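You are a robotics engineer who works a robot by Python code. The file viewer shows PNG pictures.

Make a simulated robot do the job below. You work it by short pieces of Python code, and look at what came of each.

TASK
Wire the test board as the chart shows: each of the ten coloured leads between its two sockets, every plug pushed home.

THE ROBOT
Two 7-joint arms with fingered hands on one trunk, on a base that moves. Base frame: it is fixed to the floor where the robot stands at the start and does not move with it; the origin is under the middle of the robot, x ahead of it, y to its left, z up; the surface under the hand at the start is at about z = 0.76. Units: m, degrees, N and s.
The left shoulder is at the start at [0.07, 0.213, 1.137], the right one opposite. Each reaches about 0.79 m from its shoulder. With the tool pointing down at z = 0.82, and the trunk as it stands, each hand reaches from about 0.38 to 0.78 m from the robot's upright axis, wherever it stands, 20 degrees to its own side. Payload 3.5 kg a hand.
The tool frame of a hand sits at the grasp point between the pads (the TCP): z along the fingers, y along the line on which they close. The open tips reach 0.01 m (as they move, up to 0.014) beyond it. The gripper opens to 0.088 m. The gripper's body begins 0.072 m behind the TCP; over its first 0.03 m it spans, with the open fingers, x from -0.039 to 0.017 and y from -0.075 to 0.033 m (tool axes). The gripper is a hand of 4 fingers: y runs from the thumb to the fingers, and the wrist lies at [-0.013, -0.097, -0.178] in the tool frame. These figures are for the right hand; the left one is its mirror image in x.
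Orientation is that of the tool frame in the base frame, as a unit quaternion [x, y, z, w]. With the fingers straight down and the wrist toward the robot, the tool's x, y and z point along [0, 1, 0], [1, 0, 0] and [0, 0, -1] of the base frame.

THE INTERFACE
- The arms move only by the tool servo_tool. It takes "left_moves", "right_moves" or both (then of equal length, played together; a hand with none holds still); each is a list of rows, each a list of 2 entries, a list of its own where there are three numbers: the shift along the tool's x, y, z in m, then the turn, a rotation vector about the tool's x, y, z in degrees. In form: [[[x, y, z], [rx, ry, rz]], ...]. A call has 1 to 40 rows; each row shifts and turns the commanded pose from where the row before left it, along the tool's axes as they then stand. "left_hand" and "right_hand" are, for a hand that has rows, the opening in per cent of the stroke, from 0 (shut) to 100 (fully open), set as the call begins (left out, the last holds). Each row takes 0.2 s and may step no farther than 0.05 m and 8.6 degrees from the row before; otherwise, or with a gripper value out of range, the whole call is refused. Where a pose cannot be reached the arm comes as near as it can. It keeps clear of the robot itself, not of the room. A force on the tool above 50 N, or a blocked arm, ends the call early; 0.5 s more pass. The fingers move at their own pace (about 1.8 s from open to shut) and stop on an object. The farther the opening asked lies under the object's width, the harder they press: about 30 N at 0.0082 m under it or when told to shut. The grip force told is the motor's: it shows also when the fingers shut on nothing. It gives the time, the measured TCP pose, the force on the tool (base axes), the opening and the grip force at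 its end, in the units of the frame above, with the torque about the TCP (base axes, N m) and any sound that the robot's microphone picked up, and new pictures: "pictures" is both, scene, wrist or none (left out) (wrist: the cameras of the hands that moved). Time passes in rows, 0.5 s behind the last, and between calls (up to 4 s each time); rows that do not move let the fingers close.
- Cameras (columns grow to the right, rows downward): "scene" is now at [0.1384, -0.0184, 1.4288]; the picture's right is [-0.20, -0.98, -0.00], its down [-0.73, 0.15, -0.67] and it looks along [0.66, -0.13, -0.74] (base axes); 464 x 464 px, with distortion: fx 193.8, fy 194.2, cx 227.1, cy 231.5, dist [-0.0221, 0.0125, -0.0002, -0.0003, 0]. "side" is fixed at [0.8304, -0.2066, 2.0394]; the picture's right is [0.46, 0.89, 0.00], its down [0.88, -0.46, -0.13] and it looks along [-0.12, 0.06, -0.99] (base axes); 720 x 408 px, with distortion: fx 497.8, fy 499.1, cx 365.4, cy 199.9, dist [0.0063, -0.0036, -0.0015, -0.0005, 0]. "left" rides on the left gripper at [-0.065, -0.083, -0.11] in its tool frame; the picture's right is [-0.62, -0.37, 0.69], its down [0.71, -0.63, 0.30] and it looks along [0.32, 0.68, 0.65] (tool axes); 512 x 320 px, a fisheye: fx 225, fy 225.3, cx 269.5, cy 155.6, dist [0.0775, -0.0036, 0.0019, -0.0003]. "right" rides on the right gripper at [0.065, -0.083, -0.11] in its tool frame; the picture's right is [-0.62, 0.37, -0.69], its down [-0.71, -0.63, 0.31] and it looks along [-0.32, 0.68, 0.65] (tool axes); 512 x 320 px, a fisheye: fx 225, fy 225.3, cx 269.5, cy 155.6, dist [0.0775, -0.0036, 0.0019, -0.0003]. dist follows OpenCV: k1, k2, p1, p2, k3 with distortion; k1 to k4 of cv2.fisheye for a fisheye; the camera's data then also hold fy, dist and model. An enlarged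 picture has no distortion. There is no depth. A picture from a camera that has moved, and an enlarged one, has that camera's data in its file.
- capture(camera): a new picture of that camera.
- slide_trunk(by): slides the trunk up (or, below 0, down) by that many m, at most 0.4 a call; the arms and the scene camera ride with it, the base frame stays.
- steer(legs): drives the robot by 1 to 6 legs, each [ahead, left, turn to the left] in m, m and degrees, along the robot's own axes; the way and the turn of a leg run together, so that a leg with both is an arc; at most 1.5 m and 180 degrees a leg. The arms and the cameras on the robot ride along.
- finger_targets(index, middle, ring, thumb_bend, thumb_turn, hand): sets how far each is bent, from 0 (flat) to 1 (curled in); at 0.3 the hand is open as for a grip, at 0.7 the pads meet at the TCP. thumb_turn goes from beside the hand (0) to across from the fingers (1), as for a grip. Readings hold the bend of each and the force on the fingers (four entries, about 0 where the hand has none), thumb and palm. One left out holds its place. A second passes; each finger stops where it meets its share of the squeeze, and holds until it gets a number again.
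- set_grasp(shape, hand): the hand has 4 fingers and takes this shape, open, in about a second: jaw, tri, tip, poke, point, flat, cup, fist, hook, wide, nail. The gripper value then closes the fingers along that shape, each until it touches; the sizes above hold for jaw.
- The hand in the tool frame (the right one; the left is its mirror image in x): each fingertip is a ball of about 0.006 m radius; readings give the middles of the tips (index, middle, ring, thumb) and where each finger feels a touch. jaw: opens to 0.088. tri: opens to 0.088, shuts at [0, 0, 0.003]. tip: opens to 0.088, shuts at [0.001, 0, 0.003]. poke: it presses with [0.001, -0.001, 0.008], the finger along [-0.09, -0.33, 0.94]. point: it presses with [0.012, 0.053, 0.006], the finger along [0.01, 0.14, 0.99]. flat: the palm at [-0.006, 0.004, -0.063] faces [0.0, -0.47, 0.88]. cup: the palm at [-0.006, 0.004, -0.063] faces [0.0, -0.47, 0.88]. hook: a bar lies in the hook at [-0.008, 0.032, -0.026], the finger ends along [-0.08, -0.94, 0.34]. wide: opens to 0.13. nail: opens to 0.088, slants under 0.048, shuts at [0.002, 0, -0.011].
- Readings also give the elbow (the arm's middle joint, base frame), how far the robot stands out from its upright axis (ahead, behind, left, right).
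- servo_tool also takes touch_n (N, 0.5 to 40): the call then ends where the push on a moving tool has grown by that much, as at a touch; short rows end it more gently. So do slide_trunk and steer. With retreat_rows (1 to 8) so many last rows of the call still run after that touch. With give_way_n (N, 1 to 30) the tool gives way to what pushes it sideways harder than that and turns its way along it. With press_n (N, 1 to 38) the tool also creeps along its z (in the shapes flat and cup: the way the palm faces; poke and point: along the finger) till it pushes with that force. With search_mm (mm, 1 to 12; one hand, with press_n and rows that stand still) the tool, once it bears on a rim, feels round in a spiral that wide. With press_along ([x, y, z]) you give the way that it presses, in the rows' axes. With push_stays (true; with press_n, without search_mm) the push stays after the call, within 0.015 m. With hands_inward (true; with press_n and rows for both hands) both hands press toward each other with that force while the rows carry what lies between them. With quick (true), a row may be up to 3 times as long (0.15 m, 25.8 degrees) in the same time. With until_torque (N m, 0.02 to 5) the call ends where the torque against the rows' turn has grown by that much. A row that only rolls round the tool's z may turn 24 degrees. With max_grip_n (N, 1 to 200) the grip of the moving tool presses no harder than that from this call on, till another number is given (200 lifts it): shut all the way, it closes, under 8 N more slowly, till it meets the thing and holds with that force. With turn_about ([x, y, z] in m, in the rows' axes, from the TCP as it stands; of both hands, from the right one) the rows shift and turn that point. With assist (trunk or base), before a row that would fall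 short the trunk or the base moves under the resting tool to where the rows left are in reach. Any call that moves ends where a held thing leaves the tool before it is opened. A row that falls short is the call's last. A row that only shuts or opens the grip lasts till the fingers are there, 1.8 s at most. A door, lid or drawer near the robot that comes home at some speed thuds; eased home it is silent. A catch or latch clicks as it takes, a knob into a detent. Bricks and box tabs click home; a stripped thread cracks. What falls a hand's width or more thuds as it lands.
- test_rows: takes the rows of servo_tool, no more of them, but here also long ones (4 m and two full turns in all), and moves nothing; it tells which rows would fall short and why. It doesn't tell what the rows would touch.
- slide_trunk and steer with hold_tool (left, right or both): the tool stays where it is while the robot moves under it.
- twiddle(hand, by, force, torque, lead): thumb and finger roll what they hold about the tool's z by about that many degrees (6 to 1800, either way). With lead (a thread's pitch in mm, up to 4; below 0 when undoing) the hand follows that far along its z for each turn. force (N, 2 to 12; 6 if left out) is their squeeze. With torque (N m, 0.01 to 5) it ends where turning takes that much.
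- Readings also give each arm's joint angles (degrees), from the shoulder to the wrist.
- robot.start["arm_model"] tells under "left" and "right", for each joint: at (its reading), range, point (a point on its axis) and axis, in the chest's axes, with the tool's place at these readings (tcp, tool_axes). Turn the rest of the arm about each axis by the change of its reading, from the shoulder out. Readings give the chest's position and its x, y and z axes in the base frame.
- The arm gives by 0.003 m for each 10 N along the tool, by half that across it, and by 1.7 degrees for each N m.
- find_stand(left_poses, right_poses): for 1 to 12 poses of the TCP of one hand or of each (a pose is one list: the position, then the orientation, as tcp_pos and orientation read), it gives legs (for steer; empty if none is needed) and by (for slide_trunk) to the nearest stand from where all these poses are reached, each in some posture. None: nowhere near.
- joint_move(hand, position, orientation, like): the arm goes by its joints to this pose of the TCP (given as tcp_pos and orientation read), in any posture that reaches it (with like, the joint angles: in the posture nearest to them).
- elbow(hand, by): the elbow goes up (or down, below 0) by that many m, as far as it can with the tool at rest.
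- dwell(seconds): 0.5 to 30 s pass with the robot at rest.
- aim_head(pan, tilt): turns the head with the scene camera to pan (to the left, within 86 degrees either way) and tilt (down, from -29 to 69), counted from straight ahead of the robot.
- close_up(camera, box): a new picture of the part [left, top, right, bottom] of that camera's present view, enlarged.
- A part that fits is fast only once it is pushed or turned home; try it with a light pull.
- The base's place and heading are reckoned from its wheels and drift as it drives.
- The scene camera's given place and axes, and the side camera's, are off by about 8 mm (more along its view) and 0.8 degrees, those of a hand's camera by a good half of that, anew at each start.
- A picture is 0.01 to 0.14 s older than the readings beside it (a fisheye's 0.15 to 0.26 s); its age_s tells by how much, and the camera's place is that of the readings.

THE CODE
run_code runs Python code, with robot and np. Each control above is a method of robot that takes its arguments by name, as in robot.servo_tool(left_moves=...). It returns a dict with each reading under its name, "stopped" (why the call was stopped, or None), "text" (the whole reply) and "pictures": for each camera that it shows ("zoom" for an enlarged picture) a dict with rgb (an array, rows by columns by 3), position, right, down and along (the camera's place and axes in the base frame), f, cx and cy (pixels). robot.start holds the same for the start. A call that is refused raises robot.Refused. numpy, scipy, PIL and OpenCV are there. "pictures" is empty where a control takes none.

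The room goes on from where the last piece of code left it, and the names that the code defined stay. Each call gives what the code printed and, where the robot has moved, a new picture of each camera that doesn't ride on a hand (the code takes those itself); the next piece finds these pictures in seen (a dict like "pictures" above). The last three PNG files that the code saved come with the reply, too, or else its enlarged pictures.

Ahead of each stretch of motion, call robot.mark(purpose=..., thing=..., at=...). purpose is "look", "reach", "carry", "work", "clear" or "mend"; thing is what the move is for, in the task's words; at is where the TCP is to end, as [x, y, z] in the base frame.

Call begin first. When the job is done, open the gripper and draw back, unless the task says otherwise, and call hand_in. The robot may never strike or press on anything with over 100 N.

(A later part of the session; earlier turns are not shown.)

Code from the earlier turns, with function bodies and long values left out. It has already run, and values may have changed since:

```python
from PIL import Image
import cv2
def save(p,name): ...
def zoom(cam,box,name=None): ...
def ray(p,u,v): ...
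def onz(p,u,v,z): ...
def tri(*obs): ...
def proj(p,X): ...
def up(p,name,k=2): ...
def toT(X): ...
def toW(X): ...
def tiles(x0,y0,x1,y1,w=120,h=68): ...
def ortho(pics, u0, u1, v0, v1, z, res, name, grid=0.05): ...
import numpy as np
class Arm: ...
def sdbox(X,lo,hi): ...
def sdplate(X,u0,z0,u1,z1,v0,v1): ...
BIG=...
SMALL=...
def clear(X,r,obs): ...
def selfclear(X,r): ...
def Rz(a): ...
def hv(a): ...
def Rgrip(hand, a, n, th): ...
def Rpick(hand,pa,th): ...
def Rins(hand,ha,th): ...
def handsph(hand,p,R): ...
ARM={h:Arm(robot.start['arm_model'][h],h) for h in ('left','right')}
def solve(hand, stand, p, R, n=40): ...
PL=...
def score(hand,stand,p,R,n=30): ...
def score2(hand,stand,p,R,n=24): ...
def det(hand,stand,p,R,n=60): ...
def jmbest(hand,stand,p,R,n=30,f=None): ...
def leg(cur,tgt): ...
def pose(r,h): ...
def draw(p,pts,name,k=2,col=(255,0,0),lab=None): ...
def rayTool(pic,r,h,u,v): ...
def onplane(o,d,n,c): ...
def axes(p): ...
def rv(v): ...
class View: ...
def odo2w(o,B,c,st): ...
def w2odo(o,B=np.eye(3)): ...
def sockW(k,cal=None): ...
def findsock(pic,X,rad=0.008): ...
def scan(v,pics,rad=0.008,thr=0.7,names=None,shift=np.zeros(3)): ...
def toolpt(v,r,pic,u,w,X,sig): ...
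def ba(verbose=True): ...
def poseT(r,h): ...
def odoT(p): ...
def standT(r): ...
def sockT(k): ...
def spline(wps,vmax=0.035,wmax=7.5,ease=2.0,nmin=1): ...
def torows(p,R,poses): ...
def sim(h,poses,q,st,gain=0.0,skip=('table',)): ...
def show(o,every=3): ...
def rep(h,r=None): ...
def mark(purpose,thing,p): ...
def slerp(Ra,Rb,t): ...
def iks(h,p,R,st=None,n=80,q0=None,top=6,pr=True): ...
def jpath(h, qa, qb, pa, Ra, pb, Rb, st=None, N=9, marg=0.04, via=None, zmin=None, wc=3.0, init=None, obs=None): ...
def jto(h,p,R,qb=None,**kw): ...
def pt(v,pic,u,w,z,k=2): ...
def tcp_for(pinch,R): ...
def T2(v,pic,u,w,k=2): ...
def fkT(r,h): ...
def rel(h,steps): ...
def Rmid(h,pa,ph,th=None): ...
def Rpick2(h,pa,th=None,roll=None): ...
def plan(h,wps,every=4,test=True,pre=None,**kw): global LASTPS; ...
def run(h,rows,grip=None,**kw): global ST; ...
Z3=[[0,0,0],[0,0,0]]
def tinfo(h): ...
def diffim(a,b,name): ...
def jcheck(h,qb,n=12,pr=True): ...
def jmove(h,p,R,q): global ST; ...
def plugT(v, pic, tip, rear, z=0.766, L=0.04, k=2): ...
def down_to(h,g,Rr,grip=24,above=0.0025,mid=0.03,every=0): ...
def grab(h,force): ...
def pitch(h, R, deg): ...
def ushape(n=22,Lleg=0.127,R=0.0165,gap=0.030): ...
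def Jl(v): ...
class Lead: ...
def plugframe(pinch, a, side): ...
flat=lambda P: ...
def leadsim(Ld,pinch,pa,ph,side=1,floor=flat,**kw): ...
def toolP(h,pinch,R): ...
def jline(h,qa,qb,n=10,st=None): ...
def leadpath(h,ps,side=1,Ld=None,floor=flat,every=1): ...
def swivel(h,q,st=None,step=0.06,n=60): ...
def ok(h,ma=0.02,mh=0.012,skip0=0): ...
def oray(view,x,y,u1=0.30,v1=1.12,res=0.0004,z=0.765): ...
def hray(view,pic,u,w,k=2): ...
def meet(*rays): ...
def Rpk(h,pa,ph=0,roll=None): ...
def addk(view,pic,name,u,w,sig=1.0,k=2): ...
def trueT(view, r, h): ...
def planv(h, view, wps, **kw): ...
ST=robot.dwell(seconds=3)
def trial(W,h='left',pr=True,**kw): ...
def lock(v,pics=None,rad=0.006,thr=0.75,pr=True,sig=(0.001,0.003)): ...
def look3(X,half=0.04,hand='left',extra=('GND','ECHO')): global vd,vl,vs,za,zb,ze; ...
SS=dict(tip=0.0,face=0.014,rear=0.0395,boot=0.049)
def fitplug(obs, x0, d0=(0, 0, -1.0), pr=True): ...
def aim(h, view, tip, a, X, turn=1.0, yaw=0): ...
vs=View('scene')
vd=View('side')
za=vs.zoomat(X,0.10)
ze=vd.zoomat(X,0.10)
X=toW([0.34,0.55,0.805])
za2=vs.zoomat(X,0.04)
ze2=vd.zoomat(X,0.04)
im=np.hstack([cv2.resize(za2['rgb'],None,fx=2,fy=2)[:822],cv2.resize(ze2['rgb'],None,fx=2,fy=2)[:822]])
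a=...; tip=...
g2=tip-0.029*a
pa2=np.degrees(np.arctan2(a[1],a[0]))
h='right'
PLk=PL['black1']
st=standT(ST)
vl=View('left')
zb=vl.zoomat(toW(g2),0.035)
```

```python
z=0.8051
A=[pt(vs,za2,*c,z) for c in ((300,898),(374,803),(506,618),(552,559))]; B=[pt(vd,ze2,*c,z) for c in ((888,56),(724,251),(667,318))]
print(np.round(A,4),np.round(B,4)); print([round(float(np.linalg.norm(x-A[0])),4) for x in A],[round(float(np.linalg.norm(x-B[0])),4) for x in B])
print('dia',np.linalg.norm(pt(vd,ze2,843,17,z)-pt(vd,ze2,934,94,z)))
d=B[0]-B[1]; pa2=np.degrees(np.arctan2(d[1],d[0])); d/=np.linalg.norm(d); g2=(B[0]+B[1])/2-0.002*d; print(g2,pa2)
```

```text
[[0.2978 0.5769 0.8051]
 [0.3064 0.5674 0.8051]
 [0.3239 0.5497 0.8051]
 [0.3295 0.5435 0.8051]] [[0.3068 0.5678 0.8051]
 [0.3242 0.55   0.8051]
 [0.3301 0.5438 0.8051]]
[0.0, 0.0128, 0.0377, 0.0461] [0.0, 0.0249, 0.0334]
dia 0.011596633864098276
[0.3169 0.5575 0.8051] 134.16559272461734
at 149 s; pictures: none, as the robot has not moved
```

```python
SS.update(face=0.0135,rear=0.0385,boot=0.047)
st=standT(ST)
def best(h,pR,st,n=50):
    s=solve(h,st,pR[0],pR[1],n)
    if s is None: return '--'
    sc=np.minimum(s['jm'],25)+400*np.minimum(s['cl'],0.06)+400*np.minimum(s['cs'],0.02); i=sc.argmax()
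    return 'jm%2.0f cl%.3f%s'%(s['jm'][i],s['cl'][i],s['w'][i][:2])
def plg(k): u,v,pa=PL[k]; return np.array([u,v,0.7665])-0.002*hv(pa),pa
T={'R pick red':('right',toolP('right',g2,Rpk('right',pa2))),
 'R BAT+ 70':('right',toolP('right',sockT('BAT+')+[0,0,.014],Rins('right',70,47))),
 'R GND 70':('right',toolP('right',sockT('GND')+[0,0,.014],Rins('right',70,47))),
 'R ECHO 60':('right',toolP('right',sockT('ECHO')+[0,0,.014],Rins('right',60,47))),
 'R high A':('right',toolP('right',sockT('A')+[0,-0.04,.265],Rins('right',70,47))),
 'L high GND':('left',toolP('left',sockT('GND')+[0,0.04,.265],Rins('left',285,47))),
 'L BAT- 300':('left',toolP('left',sockT('BAT-')+[0,0,.014],Rins('left',300,47))),
 'L BEEP 300':('left',toolP('left',sockT('BEEP')+[0,0,.014],Rins('left',300,47))),
 'L TRIG 310':('left',toolP('left',sockT('TRIG')+[0,0,.014],Rins('left',310,47)))}
for k,h in (('black1','left'),('green2','left'),('green1','left'),('blue1','left'),('blue2','left'),('blue1','right'),('yellow1','right'),('yellow2','right'),('white1','right'),('white2','right'),('orange1','right'),('brown1','right')):
    g,pa=plg(k); T[h[0]+' '+k]=(h,toolP(h,g,Rpk(h,pa)))
for k,(h,pR) in T.items(): print('%-12s'%k,' | '.join('%-16s'%best(h,pR,st[:3]+(zc,)) for zc in (1.27,1.22,1.18,1.15)))
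```

```text
R pick red   jm32 cl0.078ch   | jm54 cl0.062ch   | jm50 cl0.069ch   | jm45 cl0.068ch  
R BAT+ 70    jm26 cl0.073ch   | jm24 cl0.060ch   | jm25 cl0.041ch   | jm10 cl0.071ch  
R GND 70     jm31 cl0.072ch   | jm26 cl0.059ch   | jm24 cl0.067ch   | jm27 cl0.058ch  
R ECHO 60    jm19 cl0.059ch   | jm30 cl0.052ch   | jm29 cl0.060ch   | jm27 cl0.052ch  
R high A     jm26 cl0.172wa   | jm28 cl0.172wa   | jm27 cl0.164wa   | jm35 cl0.145ch  
L high GND   jm24 cl0.158wa   | jm28 cl0.158wa   | jm28 cl0.158wa   | jm30 cl0.140ch  
L BAT- 300   jm25 cl0.060ch   | jm24 cl0.056ch   | jm23 cl0.048ch   | jm20 cl0.085ch  
L BEEP 300   jm19 cl0.087gu   | jm17 cl0.093gu   | jm18 cl0.090gu   | jm20 cl0.082ch  
L TRIG 310   jm29 cl0.050ro   | jm27 cl0.050ro   | jm25 cl0.050ro   | jm28 cl0.050ro  
l black1     --               | --               | jm23 cl0.070mo   | jm25 cl0.070mo  
l green2     --               | jm25 cl0.025ch   | jm24 cl0.037ch   | jm23 cl0.034ch  
l green1     jm24 cl0.017ch   | jm25 cl0.053ch   | jm25 cl0.053ch   | jm25 cl0.044ch  
l blue1      --               | --               | --               | --              
l blue2      --               | --               | --               | --              
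r blue1      --               | --               | --               | --              
r yellow1    jm24 cl0.019ch   | jm25 cl0.037pa   | jm25 cl0.037pa   | jm35 cl0.031ch  
r yellow2    jm26 cl0.026ch   | jm41 cl0.039pa   | jm30 cl0.039pa   | jm33 cl0.039pa  
r white1     jm49 cl0.071wh   | jm39 cl0.071wh   | jm32 cl0.071wh   | jm25 cl0.071wh  
r white2     jm53 cl0.071wh   | jm41 cl0.071wh   | jm34 cl0.071wh   | jm28 cl0.071wh  
r orange1    jm47 cl0.068wa   | jm53 cl0.064wa   | jm45 cl0.065wa   | jm40 cl0.064wa  
r brown1     jm33 cl0.071wh   | jm39 cl0.071wh   | jm40 cl0.071wh   | jm39 cl0.066ch
at 149 s; pictures: none, as the robot has not moved
```

```python
DZ=0.09
gb,pab=plg('black1')
tL=toolP('left',gb+[0,0,0.075+DZ],Rpk('left',pab)); tR=toolP('right',g2+[0,0,0.075+DZ],Rpk('right',pa2))
print('L'); qL=iks('left',*tL,top=4); print('R'); qR=iks('right',*tR,q0=ST['right_joint angles'],top=4)
h='left'; p,R=poseT(ST,h); pb=p-0.035*hv(290)+[0,0,0.04]
o=sim(h,spline([(p,R),(pb,R)]),ST[h+'_joint angles'],standT(ST)); qa=o[-1]['q']; print(qa)
WL,QL=jpath(h,qa,qL[0],pb,R,*tL,N=10,marg=0.05)
for w,q in zip(WL,QL[1:]): print(np.round(w[0],3),np.round(q).astype(int))
```

```text
L
  ik [ 101   58  -19   60   11  -89 -144] jm 26 cl 0.217 chassis self 0.17 [0.14 1.   1.27]
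  ik [ 100   62  -23   57  -31  -90 -109] jm 25 cl 0.217 chassis self 0.18 [0.12 1.01 1.27]
  ik [ 89  67 -10  47 -54 -96 -85] jm 19 cl 0.217 chassis self 0.18 [0.1  1.02 1.24]
  ik [  76   51   -8   39   65 -106  161] jm 9 cl 0.179 chassis self 0.16 [0.16 0.97 1.2 ]
R
  ik [109  11  19 103 -32  -7 -29] jm 34 cl 0.137 chart self 0.08 [0.27 0.27 1.34]
  ik [101  25  39 104 -10 -10 -40] jm 40 cl 0.137 chart self 0.10 [0.26 0.21 1.3 ]
  ik [ 88  35  62 104  12 -10 -50] jm 40 cl 0.137 wallR self 0.12 [0.24 0.17 1.25]
  ik [ 67  38  93 103  36  -6 -62] jm 41 cl 0.125 wallR self 0.12 [0.22 0.16 1.18]
[ 74.5734  29.3978  66.0175  65.6282  40.211  -51.4548 141.9323]
jpath cost 0.99 arm 0.074 hand 0.042 self 0.108 end q [  79   70    5   41  -63 -103  -74]
[0.344 0.667 0.866] [ 76  39  58  71  32 -60 122]
[0.323 0.712 0.879] [ 77  46  50  73  22 -67 100]
[0.303 0.757 0.895] [ 78  51  42  71  11 -74  77]
[0.282 0.801 0.912] [ 80  54  35  68   0 -80  55]
[0.259 0.847 0.929] [ 81  57  29  64 -11 -86  33]
[0.232 0.893 0.943] [ 82  59  24  60 -22 -91  12]
[0.202 0.941 0.952] [ 84  62  19  55 -33 -95 -10]
[0.166 0.99  0.952] [ 84  65  15  51 -43 -99 -31]
[0.123 1.038 0.942] [  82   68   10   46  -53 -101  -52]
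[0.077 1.085 0.934] [  79   70    5   41  -63 -103  -74]
at 149 s; pictures: none, as the robot has not moved
```

```python
h='left'; p,R=poseT(ST,h)
W=[(pb,R)]+WL
ps,o=trial(W,vmax=0.04,wmax=8.2,ease=2); show(o[1],4)
st=standT(ST); st2=st[:3]+(st[3]-DZ,)
def chain(h,q,st,start,segs,gain=0.02,every=3,**kw):
    ps=[]; cur=start
    for W in segs: s=spline([cur]+W,**kw); ps+=s; cur=s[-1]
    o=sim(h,ps,q,st,gain); show(o,every); return o
for q in (o[1][-1]['q'],qL[0]):
    print('from',np.round(q))
    oo=chain(h,q,st2,toolP(h,gb+[0,0,0.075],Rpk(h,pab)),[[toolP(h,gb,Rpk(h,pab))],[toolP(h,gb+[0.01,0,0.05],Rpk(h,pab,15)),toolP(h,gb+[0.04,-0.01,0.12],Rpk(h,pab-10,60)),toolP(h,gb+[0.06,-0.02,0.2],Rpk(h,pab-30,90)),toolP(h,[0.16,1.03,1.10],Rins(h,320,47)),toolP(h,[0.29,0.82,1.10],Rins(h,305,47)),toolP(h,sockT('GND')+[0,0.04,0.28],Rins(h,295,47))]],vmax=0.025,wmax=7,every=4)
```

```text
[0.18 0.96 1.21]
16 [0.272 0.822 0.92 ] [ 80  55  32  66  -5 -83  45] err 0.000 arm 0.117 chassis hand 0.084 chassis self 0.16 el [0.16 0.98 1.22]
20 [0.245 0.871 0.937] [ 82  58  26  62 -18 -88  23] err 0.000 arm 0.126 chassis hand 0.065 chassis self 0.17 el [0.15 0.98 1.22]
24 [0.215 0.921 0.95 ] [ 83  61  21  57 -28 -94  -1] err 0.000 arm 0.149 chassis hand 0.056 chassis self 0.17 el [0.14 0.99 1.23]
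28 [0.178 0.974 0.952] [ 86  63  14  53 -35 -97 -28] err 0.000 arm 0.173 chassis hand 0.047 chassis self 0.18 el [0.13 1.   1.23]
32 [0.131 1.029 0.944] [ 90  65   2  51 -43 -98 -57] err 0.000 arm 0.194 chassis hand 0.054 chassis self 0.18 el [0.11 1.01 1.24]
36 [0.08  1.082 0.935] [ 91  66 -12  49 -51 -95 -86] err 0.000 arm 0.215 chassis hand 0.076 chassis self 0.18 el [0.1  1.01 1.25]
37 [0.077 1.085 0.934] [ 92  66 -15  49 -50 -94 -90] err 0.000 arm 0.217 chassis hand 0.077 chassis self 0.18 el [0.1  1.01 1.25]
from [ 92.  66. -15.  49. -50. -94. -90.]
 0 [0.077 1.085 0.84 ] [ 92  65 -15  50 -46 -93 -93] err 0.000 arm 0.141 motors hand 0.033 chassis self 0.18 el [0.11 1.01 1.16]
 4 [0.077 1.085 0.774] [  68   62    9   39  -22  -93 -114] err 0.000 arm 0.075 motors hand 0.001 motors self 0.17 el [0.11 1.   1.1 ]
 8 [0.083 1.085 0.805] [  94   65  -18   56  -35  -82 -111] err 0.000 arm 0.126 motors hand 0.011 chassis self 0.18 el [0.11 1.01 1.16]
12 [0.097 1.082 0.852] [ 127   62  -54   74  -53  -64 -120] err 0.000 arm 0.170 chart hand 0.035 chassis self 0.18 el [0.09 1.01 1.24]
16 [0.112 1.075 0.887] [ 146   61  -73   83  -64  -56 -138] err 0.000 arm 0.172 chart hand 0.041 chassis self 0.18 el [0.06 1.01 1.27]
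20 [0.123 1.071 0.929] [ 168   69  -87   74  -82  -65 -140] err 0.001 arm 0.172 chart hand 0.066 chassis self 0.19 el [0.01 1.03 1.26]
21 [0.125 1.07  0.941] [ 168   68  -87   76  -82  -66 -146] err 0.012 arm 0.172 chart hand 0.075 chassis self 0.19 el [0.01 1.03 1.26]
22 [0.128 1.068 0.955] [ 168   66  -86   78  -82  -67 -149] err 0.022 arm 0.172 chart hand 0.087 chassis self 0.19 el [0.01 1.02 1.27]
23 [0.132 1.066 0.974] [ 168   63  -84   80  -82  -70 -151] err 0.028 arm 0.172 chart hand 0.104 chassis self 0.18 el [0.01 1.02 1.29]
24 [0.136 1.062 0.997] [ 168   59  -83   82  -82  -72 -151] err 0.033 arm 0.172 chart hand 0.125 chassis self 0.18 el [0.02 1.01 1.31]
25 [0.139 1.059 1.02 ] [ 168   55  -83   85  -82  -73 -151] err 0.039 arm 0.172 chart hand 0.146 chassis self 0.17 el [0.02 1.   1.32]
26 [0.142 1.055 1.043] [ 168   50  -82   88  -82  -74 -152] err 0.045 arm 0.172 chart hand 0.169 chassis self 0.17 el [0.03 0.99 1.34]
27 [0.145 1.05  1.067] [ 168   46  -81   90  -82  -74 -152] err 0.052 arm 0.172 chart hand 0.191 chassis self 0.16 el [0.03 0.97 1.36]
28 [0.15  1.043 1.089] [ 168   42  -80   92  -82  -75 -152] err 0.058 arm 0.172 chart hand 0.213 chassis self 0.15 el [0.03 0.96 1.38]
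29 [0.159 1.03  1.103] [ 168   38  -80   96  -82  -74 -150] err 0.061 arm 0.172 chart hand 0.225 chassis self 0.14 el [0.04 0.95 1.39]
30 [0.172 1.011 1.103] [ 168   39  -75   96  -82  -75 -148] err 0.053 arm 0.172 chart hand 0.225 chassis self 0.14 el [0.04 0.95 1.39]
31 [0.186 0.991 1.103] [ 168   39  -70   97  -82  -76 -146] err 0.045 arm 0.172 chart hand 0.225 chassis self 0.15 el [0.04 0.95 1.39]
32 [0.199 0.971 1.103] [ 168   40  -65   97  -82  -77 -142] err 0.037 arm 0.172 chart hand 0.222 chart self 0.15 el [0.04 0.95 1.38]
33 [0.213 0.95  1.103] [ 168   43  -58   96  -82  -81 -138] err 0.027 arm 0.172 chart hand 0.204 chart self 0.15 el [0.04 0.96 1.37]
34 [0.226 0.93  1.103] [ 168   44  -54   97  -82  -80 -134] err 0.018 arm 0.172 chart hand 0.187 chart self 0.15 el [0.04 0.96 1.37]
35 [0.239 0.909 1.103] [ 168   47  -47   96  -82  -83 -128] err 0.006 arm 0.172 chart hand 0.171 chart self 0.16 el [0.04 0.97 1.36]
36 [0.252 0.888 1.103] [ 168   47  -42   97  -77  -82 -130] err 0.000 arm 0.172 chart hand 0.157 chart self 0.16 el [0.05 0.97 1.36]
40 [0.298 0.801 1.102] [ 158   38  -26  103  -65  -72 -138] err 0.000 arm 0.172 chart hand 0.127 chart self 0.14 el [0.1  0.93 1.38]
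44 [0.339 0.712 1.096] [ 148   33   -7  103  -55  -64 -139] err 0.000 arm 0.172 chart hand 0.140 chart self 0.12 el [0.14 0.91 1.37]
48 [0.374 0.62  1.085] [ 137   27   12   97  -47  -58 -136] err 0.000 arm 0.170 chart hand 0.164 chart self 0.10 el [0.19 0.87 1.35]
50 [0.382 0.597 1.082] [ 134   26   17   94  -45  -58 -136] err 0.000 arm 0.168 chart hand 0.160 rover self 0.10 el [0.2  0.86 1.35]
from [ 101.   58.  -19.   60.   11.  -89. -144.]
 0 [0.077 1.085 0.84 ] [ 100   58  -18   59    7  -89 -141] err 0.000 arm 0.141 motors hand 0.033 chassis self 0.17 el [0.14 1.   1.18]
 4 [0.077 1.085 0.774] [  72   60    6   42   -4  -91 -130] err 0.000 arm 0.075 motors hand 0.001 motors self 0.17 el [0.12 1.   1.11]
 8 [0.083 1.085 0.805] [  99   63  -18   60  -15  -81 -127] err 0.000 arm 0.126 motors hand 0.011 chassis self 0.18 el [0.12 1.01 1.17]
12 [0.097 1.082 0.852] [ 136   62  -53   78  -34  -67 -133] err 0.000 arm 0.172 chart hand 0.035 chassis self 0.18 el [0.08 1.01 1.25]
16 [0.112 1.075 0.887] [ 148   61  -73   83  -62  -56 -139] err 0.000 arm 0.172 chart hand 0.041 chassis self 0.18 el [0.06 1.01 1.27]
20 [0.123 1.071 0.929] [ 168   69  -87   74  -82  -65 -140] err 0.001 arm 0.172 chart hand 0.066 chassis self 0.19 el [0.01 1.03 1.26]
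21 [0.125 1.07  0.941] [ 168   68  -87   76  -82  -66 -146] err 0.012 arm 0.172 chart hand 0.075 chassis self 0.19 el [0.01 1.03 1.26]
22 [0.128 1.068 0.955] [ 168   66  -86   78  -82  -67 -149] err 0.022 arm 0.172 chart hand 0.087 chassis self 0.19 el [0.01 1.02 1.27]
23 [0.132 1.066 0.974] [ 168   63  -84   80  -82  -70 -151] err 0.028 arm 0.172 chart hand 0.104 chassis self 0.18 el [0.01 1.02 1.29]
24 [0.136 1.062 0.997] [ 168   59  -83   82  -82  -72 -151] err 0.033 arm 0.172 chart hand 0.125 chassis self 0.18 el [0.02 1.01 1.31]
25 [0.139 1.059 1.02 ] [ 168   55  -83   85  -82  -73 -151] err 0.039 arm 0.172 chart hand 0.146 chassis self 0.17 el [0.02 1.   1.32]
26 [0.142 1.055 1.043] [ 168   50  -82   88  -82  -74 -152] err 0.045 arm 0.172 chart hand 0.169 chassis self 0.17 el [0.03 0.99 1.34]
27 [0.145 1.05  1.067] [ 168   46  -81   90  -82  -74 -152] err 0.052 arm 0.172 chart hand 0.191 chassis self 0.16 el [0.03 0.97 1.36]
28 [0.15  1.043 1.089] [ 168   42  -80   92  -82  -75 -152] err 0.058 arm 0.172 chart hand 0.213 chassis self 0.15 el [0.03 0.96 1.38]
29 [0.159 1.03  1.103] [ 168   38  -80   96  -82  -74 -150] err 0.061 arm 0.172 chart hand 0.225 chassis self 0.14 el [0.04 0.95 1.39]
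30 [0.172 1.011 1.103] [ 168   39  -75   96  -82  -75 -148] err 0.053 arm 0.172 chart hand 0.225 chassis self 0.14 el [0.04 0.95 1.39]
31 [0.186 0.991 1.103] [ 168   39  -70   97  -82  -76 -146] err 0.045 arm 0.172 chart hand 0.225 chassis self 0.15 el [0.04 0.95 1.39]
32 [0.199 0.971 1.103] [ 168   40  -65   97  -82  -77 -142] err 0.037 arm 0.172 chart hand 0.222 chart self 0.15 el [0.04 0.95 1.38]
33 [0.213 0.95  1.103] [ 168   43  -58   96  -82  -81 -138] err 0.027 arm 0.172 chart hand 0.204 chart self 0.15 el [0.04 0.96 1.37]
34 [0.226 0.93  1.103] [ 168   44  -54   97  -82  -80 -134] err 0.018 arm 0.172 chart hand 0.187 chart self 0.15 el [0.04 0.96 1.37]
35 [0.239 0.909 1.103] [ 168   47  -47   96  -82  -83 -128] err 0.006 arm 0.172 chart hand 0.171 chart self 0.16 el [0.04 0.97 1.36]
36 [0.252 0.888 1.103] [ 168   47  -42   97  -77  -82 -130] err 0.000 arm 0.172 chart hand 0.157 chart self 0.16 el [0.05 0.97 1.36]
40 [0.298 0.801 1.102] [ 158   38  -26  103  -65  -72 -138] err 0.000 arm 0.172 chart hand 0.127 chart self 0.14 el [0.1  0.93 1.38]
44 [0.339 0.712 1.096] [ 148   33   -7  103  -55  -64 -139] err 0.000 arm 0.172 chart hand 0.140 chart self 0.12 el [0.14 0.91 1.37]
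48 [0.374 0.62  1.085] [ 137   27   12   97  -47  -58 -136] err 0.000 arm 0.170 chart hand 0.164 chart self 0.10 el [0.19 0.87 1.35]
50 [0.382 0.597 1.082] [ 134   26   17   94  -45  -58 -136] err 0.000 arm 0.168 chart hand 0.160 rover self 0.10 el [0.2  0.86 1.35]
at 149 s; pictures: none, as the robot has not moved
```

```python
src='''
def run2(rl,rr,gl=None,gr=None,**kw):
    global ST
    n=max(len(rl),len(rr)); rl=rl+[Z3]*(n-len(rl)); rr=rr+[Z3]*(n-len(rr))
    for i in range(0,n,40):
        a=dict(left_moves=rl[i:i+40],right_moves=rr[i:i+40])
        if i==0 and gl is not None: a['left_hand']=gl
        if i==0 and gr is not None: a['right_hand']=gr
        ST=robot.servo_tool(**a,**kw)
        if ST['stopped']: break
    rep('left'); rep('right'); return ST
def between(psl,psr,st=None):
    # least distance between the two arms along two pose lists
    st=st or standT(ST); n=max(len(psl),len(psr)); S={}
    for h,ps in (('left',psl),('right',psr)):
        ps=list(ps) or [poseT(ST,h)]; ps+=[ps[-1]]*(n-len(ps)); o=sim(h,ps,ST[h+'_joint angles'],st,0.02); a=ARM[h]; Rs=Rz(st[2]); c=np.array([st[0],st[1],st[3]])
        X,r=a.armsph(a.fk(np.radians([x['q'] for x in o]))[2]); Xh,rh=handsph(h,np.array([p for p,_ in ps]),np.array([R for _,R in ps]))
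        S[h]=(np.concatenate([X@Rs.T+c,Xh,np.array([p for p,_ in ps])[:,None]],1),np.r_[r,rh,0.02])
    D=np.linalg.norm(S['left'][0][:,:,None]-S['right'][0][:,None],axis=-1)-S['left'][1][:,None]-S['right'][1]; m=D.min((1,2)); print('arms apart %.3f @%d'%(m.min(),m.argmin())); return m.min()
'''
open('two.py','w').write(src); exec(src)
rl=plan('left',[(pb,R)]+WL,every=40,vmax=0.045,wmax=8.4,ease=2); psl=[poseT(ST,'left')]*2+LASTPS; okl=ok('left',mh=0.01)
WR,QR=jto('right',*tR,qb=qR[0],N=6,marg=0.05)
rr=plan('right',WR,every=10,vmax=0.03,wmax=7,ease=3,nmin=len(rl)); psr=[poseT(ST,'right')]*2+LASTPS; okr=ok('right')
print(len(rl),len(rr)); d=between(psl,psr)
if okl and okr and d>0.05 and len(rl)<=38:
    mark('reach','red lead, second plug',tR[0])
    ST=robot.set_grasp(shape='tip',hand='right')
    run2([Z3]*2+rl,[Z3]*2+rr,gl=23,gr=23,max_grip_n=5)
```

```text
0 [0.381 0.593 0.822] [ 71  21  64  54  37 -54 142] err 0.000 arm 0.060 rover hand 0.022 board self 0.09 el [0.25 0.82 1.16]
36 [0.077 1.085 0.934] [  64   72   28   36  -69 -112  -65] err 0.000 arm 0.217 chassis hand 0.077 chassis self 0.19 el [0.07 1.02 1.2 ]
gain 0.0 arm 0.060 rover @0 hand 0.022 board @0 maxerr 0.000 end q [  64   72   28   36  -69 -112  -65]
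gain 0.02 arm 0.060 rover @0 hand 0.022 board @0 maxerr 0.000 end q [ 92  66 -14  49 -51 -94 -89]
37 rows: left hand would fall short: row 30, 31, 32, 33, 34, 35, 36, 37 (row 30: the arm would meet the robot's body; short by 0.01 m and 4.0 degrees; another posture of the arm reaches the last pose; with assist the robot looks for a place from which the rows are in reach)
jpath cost 0.23 arm 0.137 hand 0.106 self 0.069 end q [110  10  17 103 -34  -7 -28]
 0 [0.392 0.237 1.168] [167  14 -10 123   1  -6 -18] err 0.000 arm 0.208 wallR hand 0.210 wallB self 0.08 el [0.08 0.24 1.54]
10 [0.391 0.32  1.102] [153  17  -2 119  -5  -8 -20] err 0.000 arm 0.200 wallR hand 0.202 chart self 0.08 el [0.14 0.23 1.51]
20 [0.371 0.414 1.042] [136  17   8 115 -14  -9 -24] err 0.000 arm 0.201 wallR hand 0.164 gus self 0.08 el [0.2  0.23 1.46]
30 [0.338 0.512 0.993] [118  15  17 108 -24  -8 -28] err 0.000 arm 0.161 chart hand 0.133 chart self 0.08 el [0.25 0.25 1.38]
36 [0.319 0.556 0.973] [108  13  21 103 -29  -8 -30] err 0.000 arm 0.137 chart hand 0.106 chart self 0.08 el [0.27 0.26 1.34]
gain 0.0 arm 0.137 chart @36 hand 0.106 chart @36 maxerr 0.000 end q [108  13  21 103 -29  -8 -30]
gain 0.02 arm 0.137 chart @36 hand 0.106 chart @36 maxerr 0.000 end q [102  25  38 104 -11 -10 -39]
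37 rows: every row is in reach
37 37
arms apart 0.286 @32
left stop: None T [0.1638 0.9888 0.9514] F [-0.1666  0.1491 -0.3   ] w 0.0196 grip 0.0 q [  82   66   18   51  -54 -100  -22] el [0.11 1.01 1.23] zc 1.2717
    {'left hand out of reach, approached as far as the arm can': "row 32 (row 32: the arm would meet the robot's body; short by 0.009 m and 4.0 degrees)", "left joints allow a turn about the tool's z of": [0.0, -20.0], "right joints allow a turn about the tool's z of": [270.0, -90.0]}
right stop: None T [0.3417 0.5033 1.0001] F [0.2808 0.649  0.2   ] w 0.0218 grip 0.1 q [121  16  16 110 -24  -8 -28] el [0.24 0.25 1.39] zc 1.2717
    {'left hand out of reach, approached as far as the arm can': "row 32 (row 32: the arm would meet the robot's body; short by 0.009 m and 4.0 degrees)", "left joints allow a turn about the tool's z of": [0.0, -20.0], "right joints allow a turn about the tool's z of": [270.0, -90.0]}
at 160 s; pictures: scene, side
```

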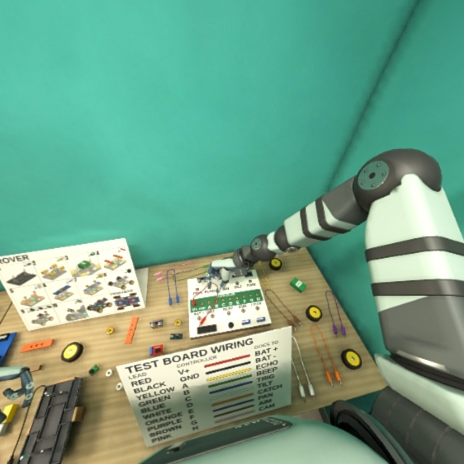

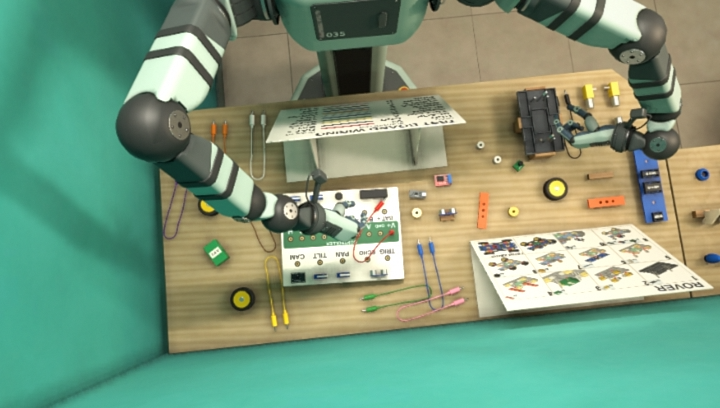

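```python
src='''
def plan(h,wps,every=4,test=True,pre=None,**kw):
    global LASTPS,LASTOK
    p,R=poseT(ST,h); pre=pre or []; ps=pre+spline([(pre[-1] if pre else (p,R))]+list(wps),**kw); rows=torows(p,R,ps); LASTPS=ps; LASTOK=True
    for gain in (0.0,0.02):
        o=sim(h,ps,ST[h+'_joint angles'],standT(ST),gain)
        if every and gain: show(o,every)
        i=int(np.argmin([x['cl'] for x in o])); j=int(np.argmin([x['ch'] for x in o]))
        print('gain',gain,'arm %.3f %s @%d'%(o[i]['cl'],o[i]['w'],i),'hand %.3f %s @%d'%(o[j]['ch'],o[j]['wh'],j),'maxerr %.3f'%max(x['e'] for x in o),'end q',np.round(o[-1]['q']).astype(int))
    if test:
        k=int(np.ceil(len(ps)/40)); tr=rows if k==1 else torows(p,R,ps[k-1:-1:k][:39]+[ps[-1]])
        t=robot.test_rows(**{h+'_moves':tr})['text'].split('\\n')[0]; LASTOK='every row is in reach' in t; print(len(rows),'rows:',t[:330])
    return rows
def ok(h,ma=0.02,mh=0.012,skip0=0,gains=(0.0,0.02)):
    good=LASTOK
    for gain in gains:
        o=sim(h,LASTPS,ST[h+'_joint angles'],standT(ST),gain)[skip0:]
        if min(x['cl'] for x in o)<ma or min(x['ch'] for x in o)<mh or (gain and max(x['e'] for x in o)>0.004): good=False
    if not good: print('NOT RUN: margins too small or out of reach')
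    return good
'''
open('pl.py','w').write(src); exec(src)
h='left'
print(jcheck(h,qL[0]))
for W in ([tL],[toolP(h,[0.12,1.02,1.0],slerp(poseT(ST,h)[1],tL[1],0.6)),tL],[toolP(h,[0.09,0.99,0.97],slerp(poseT(ST,h)[1],tL[1],0.6)),tL]):
    plan(h,W,every=0,vmax=0.03,wmax=8)
```

```text
joint line: arm 0.173 chassis hand 0.039 chassis self 0.173 path [[0.16, 0.98, 0.95], [0.15, 1.0, 0.94], [0.13, 1.02, 0.93], [0.11, 1.05, 0.92], [0.08, 1.09, 0.94]]
(np.float64(0.17251506553871546), np.float64(0.03863651562678162))
gain 0.0 arm 0.180 chassis @0 hand 0.049 chassis @0 maxerr 0.000 end q [  68   72   23   37  -67 -109  -67]
gain 0.02 arm 0.180 chassis @0 hand 0.049 chassis @0 maxerr 0.000 end q [ 87  68  -8  46 -56 -97 -83]
10 rows: left hand would fall short: row 2, 3, 4, 5, 6, 7, 8, 9, 10 (row 2: the arm would meet the robot's body; short by 0.006 m and 2.0 degrees; another posture of the arm reaches the last pose; with assist the robot looks for a place from which the rows are in reach)
gain 0.0 arm 0.183 chassis @0 hand 0.054 chassis @0 maxerr 0.000 end q [  74   71   12   39  -65 -105  -71]
gain 0.02 arm 0.183 chassis @0 hand 0.054 chassis @0 maxerr 0.000 end q [ 88  67  -9  47 -55 -96 -84]
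11 rows: left hand would fall short: row 3, 4, 5, 6, 7, 8, 9, 10, 11 (row 3: the arm would meet the robot's body; short by 0.018 m and 6.0 degrees; another posture of the arm reaches the last pose; with assist the robot looks for a place from which the rows are in reach)
gain 0.0 arm 0.180 chassis @0 hand 0.051 chassis @0 maxerr 0.000 end q [ 86  68  -6  45 -57 -98 -82]
gain 0.02 arm 0.180 chassis @0 hand 0.051 chassis @0 maxerr 0.000 end q [ 93  65 -16  50 -48 -94 -91]
11 rows: left hand would fall short: row 3, 4, 5, 6, 7, 8, 9, 10, 11 (row 3: the arm would meet the robot's body; short by 0.019 m and 6.0 degrees; another posture of the arm reaches the last pose; with assist the robot looks for a place from which the rows are in reach)
at 160 s; pictures: scene, side
```

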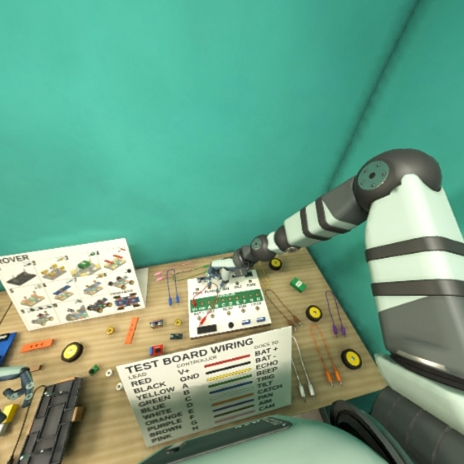

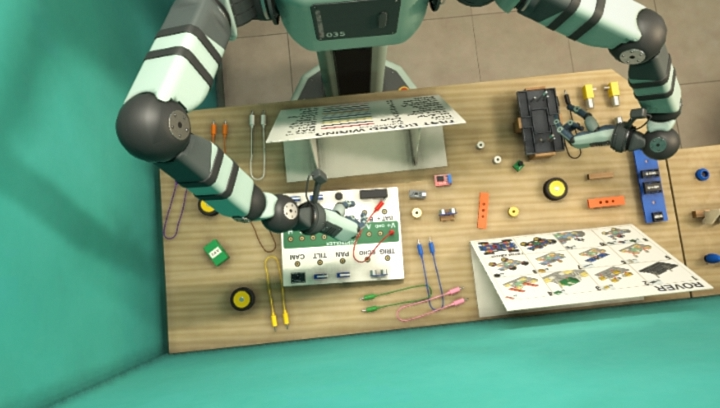

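```python
src='''
def camgap(h,Q):
    a=ARM[h]; p,R,P,A=a.fk(Q); c=p+R@np.array([a.sx*0.069,-0.091,-0.118]); e=P[:,4]-P[:,3]; L=np.linalg.norm(e,axis=1)[:,None]; e/=L
    e2=P[:,5]-P[:,3]; L2=np.linalg.norm(e2,axis=1)[:,None]; e2/=L2
    t=np.clip(((c-P[:,3])*e2).sum(1),0,L2[:,0]); return np.linalg.norm(c-P[:,3]-e2*t[:,None],axis=1)
'''
exec(src); open('cg.py','w').write(src)
h='left'; a=ARM[h]; print(np.round(a.fk(np.radians([ST[h+'_joint angles']]))[2][0],3))
print(camgap(h,np.radians([ST[h+'_joint angles'],qL[0],[72,60,6,42,-4,-91,-130],[68,62,9,39,-22,-93,-114],[84,65,15,51,-43,-99,-31],[82,59,24,60,-22,-91,12]])))
t=np.linspace(0,1,9)[:,None]; print(camgap(h,np.radians(np.array(ST[h+'_joint angles'])*(1-t)+qL[0]*t)))
p,R,P,A=a.fk(np.radians([ST[h+'_joint angles']])); print(np.round((P[0]-p[0])@R[0],3)); print(np.round(A[0]@R[0],2))
```

```text
[[ 0.067  0.146  0.   ]
 [ 0.067  0.214  0.   ]
 [ 0.103  0.294 -0.005]
 [ 0.19   0.479 -0.046]
 [ 0.277  0.608 -0.206]
 [ 0.346  0.606 -0.23 ]
 [ 0.325  0.563 -0.258]]
[0.0308 0.0938 0.0913 0.089  0.0303 0.0915]
[0.0308 0.0314 0.0376 0.0472 0.058  0.0687 0.0786 0.0871 0.0938]
[[-0.449  0.023  0.16 ]
 [-0.415 -0.028  0.134]
 [-0.365 -0.07   0.074]
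 [-0.226 -0.151 -0.059]
 [-0.014 -0.143 -0.128]
 [ 0.013 -0.097 -0.178]
 [ 0.013 -0.064 -0.134]]
[[-0.51  0.77  0.39]
 [-0.83 -0.32 -0.46]
 [-0.56  0.47  0.68]
 [ 0.25 -0.68  0.68]
 [-0.06 -0.72 -0.69]
 [-0.93  0.29 -0.22]
 [ 0.   -0.6  -0.8 ]]
at 160 s; pictures: none, as the robot has not moved
```

```python
def fkq(h,q,st=None):
    st=st or standT(ST); Rs=Rz(st[2]); c=np.array([st[0],st[1],st[3]]); p,R,_,_=ARM[h].fk(np.radians([q])); return p[0]@Rs.T+c,Rs@R[0]
h='left'
for Qs in ([[88,63,12,57,-45,-84,-40],[97,60,-5,60,-15,-80,-95]],[[90,62,10,60,-42,-80,-35],[98,58,-8,62,-15,-78,-90]]):
    W=[fkq(h,q) for q in Qs]+[tL]; print([np.round(w[0],3) for w in W])
    rl=plan(h,W,every=3,vmax=0.035,wmax=8)
    if LASTOK: break
```

```text
[array([0.21 , 0.957, 0.928]), array([0.157, 1.029, 0.898]), array([0.077, 1.085, 0.934])]
gain 0.0 arm 0.167 chassis @4 hand 0.018 chassis @7 maxerr 0.000 end q [  71   72   18   38  -66 -108  -69]
 0 [0.169 0.985 0.95 ] [ 82  65  18  50 -49 -99 -27] err 0.000 arm 0.178 chassis hand 0.049 chassis self 0.18 el [0.11 1.01 1.23]
 3 [0.209 0.958 0.925] [ 87  63  12  56 -50 -83 -37] err 0.000 arm 0.167 chassis hand 0.052 chassis self 0.18 el [0.13 1.   1.24]
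 6 [0.174 1.009 0.901] [ 87  61  -2  53 -52 -80 -57] err 0.000 arm 0.172 chassis hand 0.021 chassis self 0.17 el [0.13 1.   1.24]
 9 [0.118 1.061 0.909] [ 86  64  -4  48 -48 -89 -79] err 0.000 arm 0.193 chassis hand 0.041 chassis self 0.18 el [0.11 1.01 1.23]
12 [0.077 1.085 0.934] [ 93  65 -16  50 -48 -93 -92] err 0.000 arm 0.217 chassis hand 0.077 chassis self 0.18 el [0.11 1.01 1.25]
gain 0.02 arm 0.167 chassis @4 hand 0.018 chassis @7 maxerr 0.000 end q [ 93  65 -16  50 -48 -93 -92]
13 rows: left hand would fall short: row 8 (row 8: the arm would meet the robot's body; short by 0.026 m and 5.0 degrees; another posture of the arm reaches the last pose; with assist the robot looks for a place from which the rows are in reach)
[array([0.218, 0.943, 0.925]), array([0.152, 1.026, 0.898]), array([0.077, 1.085, 0.934])]
gain 0.0 arm 0.160 chassis @3 hand 0.016 chassis @7 maxerr 0.000 end q [  73   71   15   39  -66 -106  -70]
 0 [0.169 0.984 0.95 ] [ 82  65  18  51 -49 -99 -26] err 0.000 arm 0.178 chassis hand 0.049 chassis self 0.18 el [0.11 1.01 1.23]
 3 [0.217 0.944 0.923] [ 88  62  10  58 -49 -79 -30] err 0.000 arm 0.160 chassis hand 0.055 chassis self 0.17 el [0.13 1.   1.24]
 6 [0.179 0.995 0.902] [ 89  59  -4  55 -50 -78 -50] err 0.000 arm 0.165 chassis hand 0.019 chassis self 0.17 el [0.14 0.99 1.24]
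 9 [0.129 1.047 0.902] [ 88  61  -9  52 -49 -82 -71] err 0.000 arm 0.181 chassis hand 0.027 chassis self 0.18 el [0.13 1.   1.24]
12 [0.081 1.082 0.931] [ 93  65 -15  50 -48 -92 -90] err 0.000 arm 0.213 chassis hand 0.073 chassis self 0.18 el [0.11 1.01 1.25]
13 [0.077 1.085 0.934] [ 94  65 -17  51 -46 -93 -94] err 0.000 arm 0.217 chassis hand 0.077 chassis self 0.18 el [0.11 1.01 1.25]
gain 0.02 arm 0.160 chassis @3 hand 0.016 chassis @7 maxerr 0.000 end q [ 94  65 -17  51 -46 -93 -94]
14 rows: left hand would fall short: row 9 (row 9: the arm would meet the robot's body; short by 0.017 m and 4.0 degrees; another posture of the arm reaches the last pose; with assist the robot looks for a place from which the rows are in reach)
at 160 s; pictures: scene, side
```

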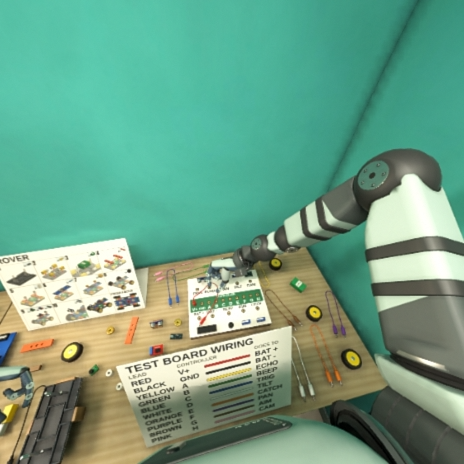

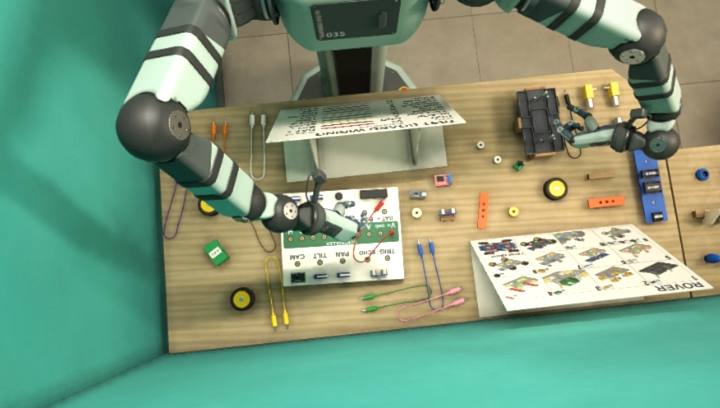

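```python
h='left'
for Qs in ([[92,62,8,60,-45,-78,-36],[98,60,-6,60,-35,-70,-68],[100,60,-14,60,-20,-76,-105]],[[92,62,8,60,-45,-74,-36],[98,60,-6,60,-35,-62,-68],[100,60,-14,60,-20,-70,-105]]):
    W=[fkq(h,q) for q in Qs]; W=[(np.array([p_[0]-0.025,p_[1]+0.01,max(p_[2],0.945)]),R_) for p_,R_ in W]+[tL]; print([np.round(w[0],3) for w in W])
    rl=plan(h,W,every=3,vmax=0.035,wmax=8); psl=LASTPS; okl=ok(h)
    if okl: break
if okl:
    rr=plan('right',[tR],every=0,vmax=0.02,nmin=len(rl)-4); okr=ok('right')
    if okr:
        mark('reach','red lead, second plug',tR[0]); run2(rl,rr)
```

```text
[array([0.202, 0.957, 0.945]), array([0.183, 1.022, 0.945]), array([0.116, 1.075, 0.945]), array([0.077, 1.085, 0.934])]
gain 0.0 arm 0.177 chassis @2 hand 0.050 chassis @0 maxerr 0.000 end q [ 84  69  -3  44 -59 -99 -80]
 0 [0.167 0.985 0.951] [ 82  65  17  51 -50 -98 -26] err 0.000 arm 0.179 chassis hand 0.050 chassis self 0.18 el [0.11 1.01 1.23]
 3 [0.202 0.957 0.945] [ 97  63  -4  61 -62 -76 -27] err 0.000 arm 0.180 chassis hand 0.064 chassis self 0.18 el [0.12 1.01 1.26]
 6 [0.188 1.009 0.945] [106  58 -26  62 -65 -66 -45] err 0.000 arm 0.215 chassis hand 0.065 chassis self 0.17 el [0.13 1.   1.29]
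 9 [0.145 1.059 0.945] [107  60 -30  59 -62 -73 -65] err 0.000 arm 0.229 chart hand 0.072 chassis self 0.18 el [0.12 1.01 1.29]
12 [0.091 1.083 0.94 ] [101  63 -26  55 -54 -85 -86] err 0.000 arm 0.228 chassis hand 0.080 chassis self 0.18 el [0.11 1.01 1.27]
14 [0.077 1.085 0.934] [ 95  64 -19  52 -43 -92 -97] err 0.000 arm 0.217 chassis hand 0.077 chassis self 0.18 el [0.11 1.01 1.26]
gain 0.02 arm 0.177 chassis @2 hand 0.050 chassis @0 maxerr 0.000 end q [ 95  64 -19  52 -43 -92 -97]
15 rows: every row is in reach
gain 0.0 arm 0.137 chart @10 hand 0.106 chart @10 maxerr 0.000 end q [108  13  21 103 -29  -8 -30]
gain 0.02 arm 0.137 chart @10 hand 0.106 chart @10 maxerr 0.000 end q [104  22  33 104 -16 -10 -37]
11 rows: every row is in reach
left stop: None T [0.0766 1.0833 0.9358] F [-0.151  -0.7051 -0.1   ] w 0.0196 grip 0.2 q [ 93  66 -16  50 -56 -94 -85] el [0.1  1.02 1.25] zc 1.2699
    {"left joints allow a turn about the tool's z of": [90.0, -360.0], "right joints allow a turn about the tool's z of": [280.0, -80.0]}
right stop: None T [0.3201 0.5552 0.9721] F [-0.2247 -0.5192  0.4   ] w 0.0218 grip 0.1 q [109  14  20 104 -30  -8 -31] el [0.26 0.26 1.34] zc 1.2699
    {"left joints allow a turn about the tool's z of": [90.0, -360.0], "right joints allow a turn about the tool's z of": [280.0, -80.0]}
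at 163 s; pictures: scene, side
```

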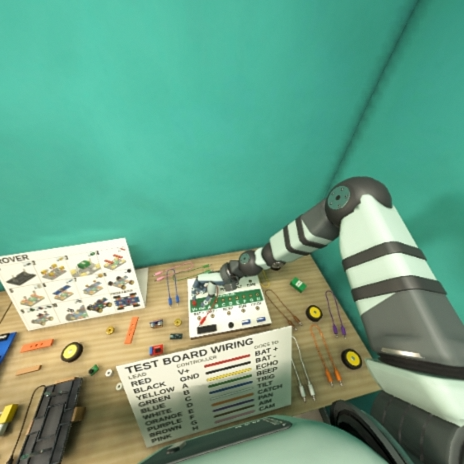

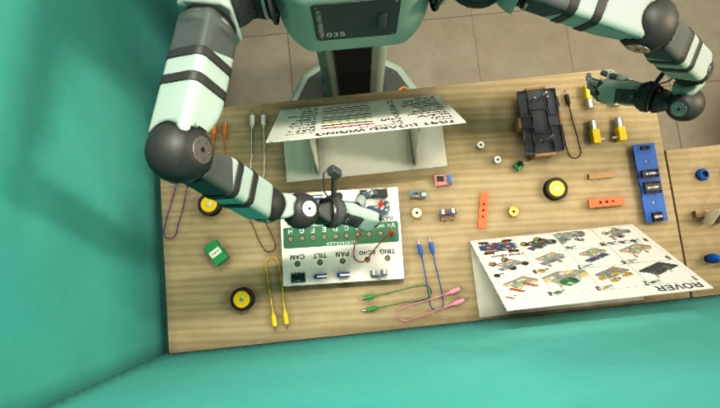

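```python
def trunkcheck(dz):
    st=standT(ST); out=[]
    for h in ('left','right'):
        a=ARM[h]; Rs=Rz(st[2]); c=np.array([st[0],st[1],st[3]+dz]); p,R,P,A=a.fk(np.radians([ST[h+'_joint angles']])); X,r=a.armsph(P); ca=clear(X@Rs.T+c,r,{**BIG,**SMALL})
        p,R=poseT(ST,h); Xh,rh=handsph(h,p+[0,0,dz],R); ch=clear(Xh,rh,{**BIG,**SMALL}); print(h,ca,ch); out+=[ca[0][0],ch[0]]
    return min(out)
vr0=View('right'); [vr0.zoomat(sockW(k),0.07) for k in ('BAT+','A','BEEP','ECHO')]; r0=ST
if trunkcheck(-DZ)>0.025:
    mark('reach','red lead, second plug',tR[0]-[0,0,DZ]); ST=robot.slide_trunk(by=-DZ); rep('left'); rep('right')
    vs=View('scene'); vd=View('side'); vr=View('right'); p,R=poseT(ST,'right')
    for v in (vs,vd,vr):
        for k in ('BAT+','GND','BEEP','ECHO','TILT'): v.zoomat(sockW(k),0.06)
        lock(v,rad=0.009)
    lock(vr0,rad=0.009)
    za=vs.zoomat(toW(p),0.04); ze=vd.zoomat(toW(p),0.04); up(za,'a.png',2); up(ze,'b.png',2); up(vr.full,'c.png',2)
```

```text
left (array([0.1477]), array(['motors'], dtype='<U7')) (np.float64(0.03732584342760247), np.str_('chassis'))
right (array([0.0982]), array(['gus'], dtype='<U7')) (np.float64(0.07105068941192377), np.str_('partsN'))
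left stop: None T [0.0765 1.0846 0.8475] F [0.6315 0.0349 0.3   ] w 0.0196 grip 0.0 q [ 93  66 -16  50 -55 -93 -86] el [0.1  1.02 1.16] zc 1.1828
right stop: None T [0.3172 0.5549 0.8832] F [ 0.556  -0.3176  0.7   ] w 0.0218 grip 0.0 q [109  14  21 104 -30  -7 -32] el [0.26 0.26 1.25] zc 1.1828
scene locked on ['BAT+', 'BAT-', 'C', 'BEEP', 'TRIG'] err mm 0.10 d [ 0.3  0.1 -0.2] [-0.01 -0.02  0.01]
side locked on ['GND', 'C', 'TRIG', 'PAN', 'TILT', 'CAM'] err mm 0.07 d [-0.  -0.  -0.1] [-0.    0.   -0.05]
right locked on ['A', 'C', 'BAT-', 'BEEP', 'E'] err mm 0.09 d [0.1 2.4 2.4] [ 0.18 -0.12 -0.07]
right locked on ['BAT+', 'BAT-', 'GND', 'C', 'BEEP', 'A', 'ECHO', 'PAN'] err mm 0.09 d [-1.1  2.3  1.7] [ 0.28 -0.01 -0.11]
at 165 s; pictures: scene, side, a.png, b.png, c.png
```

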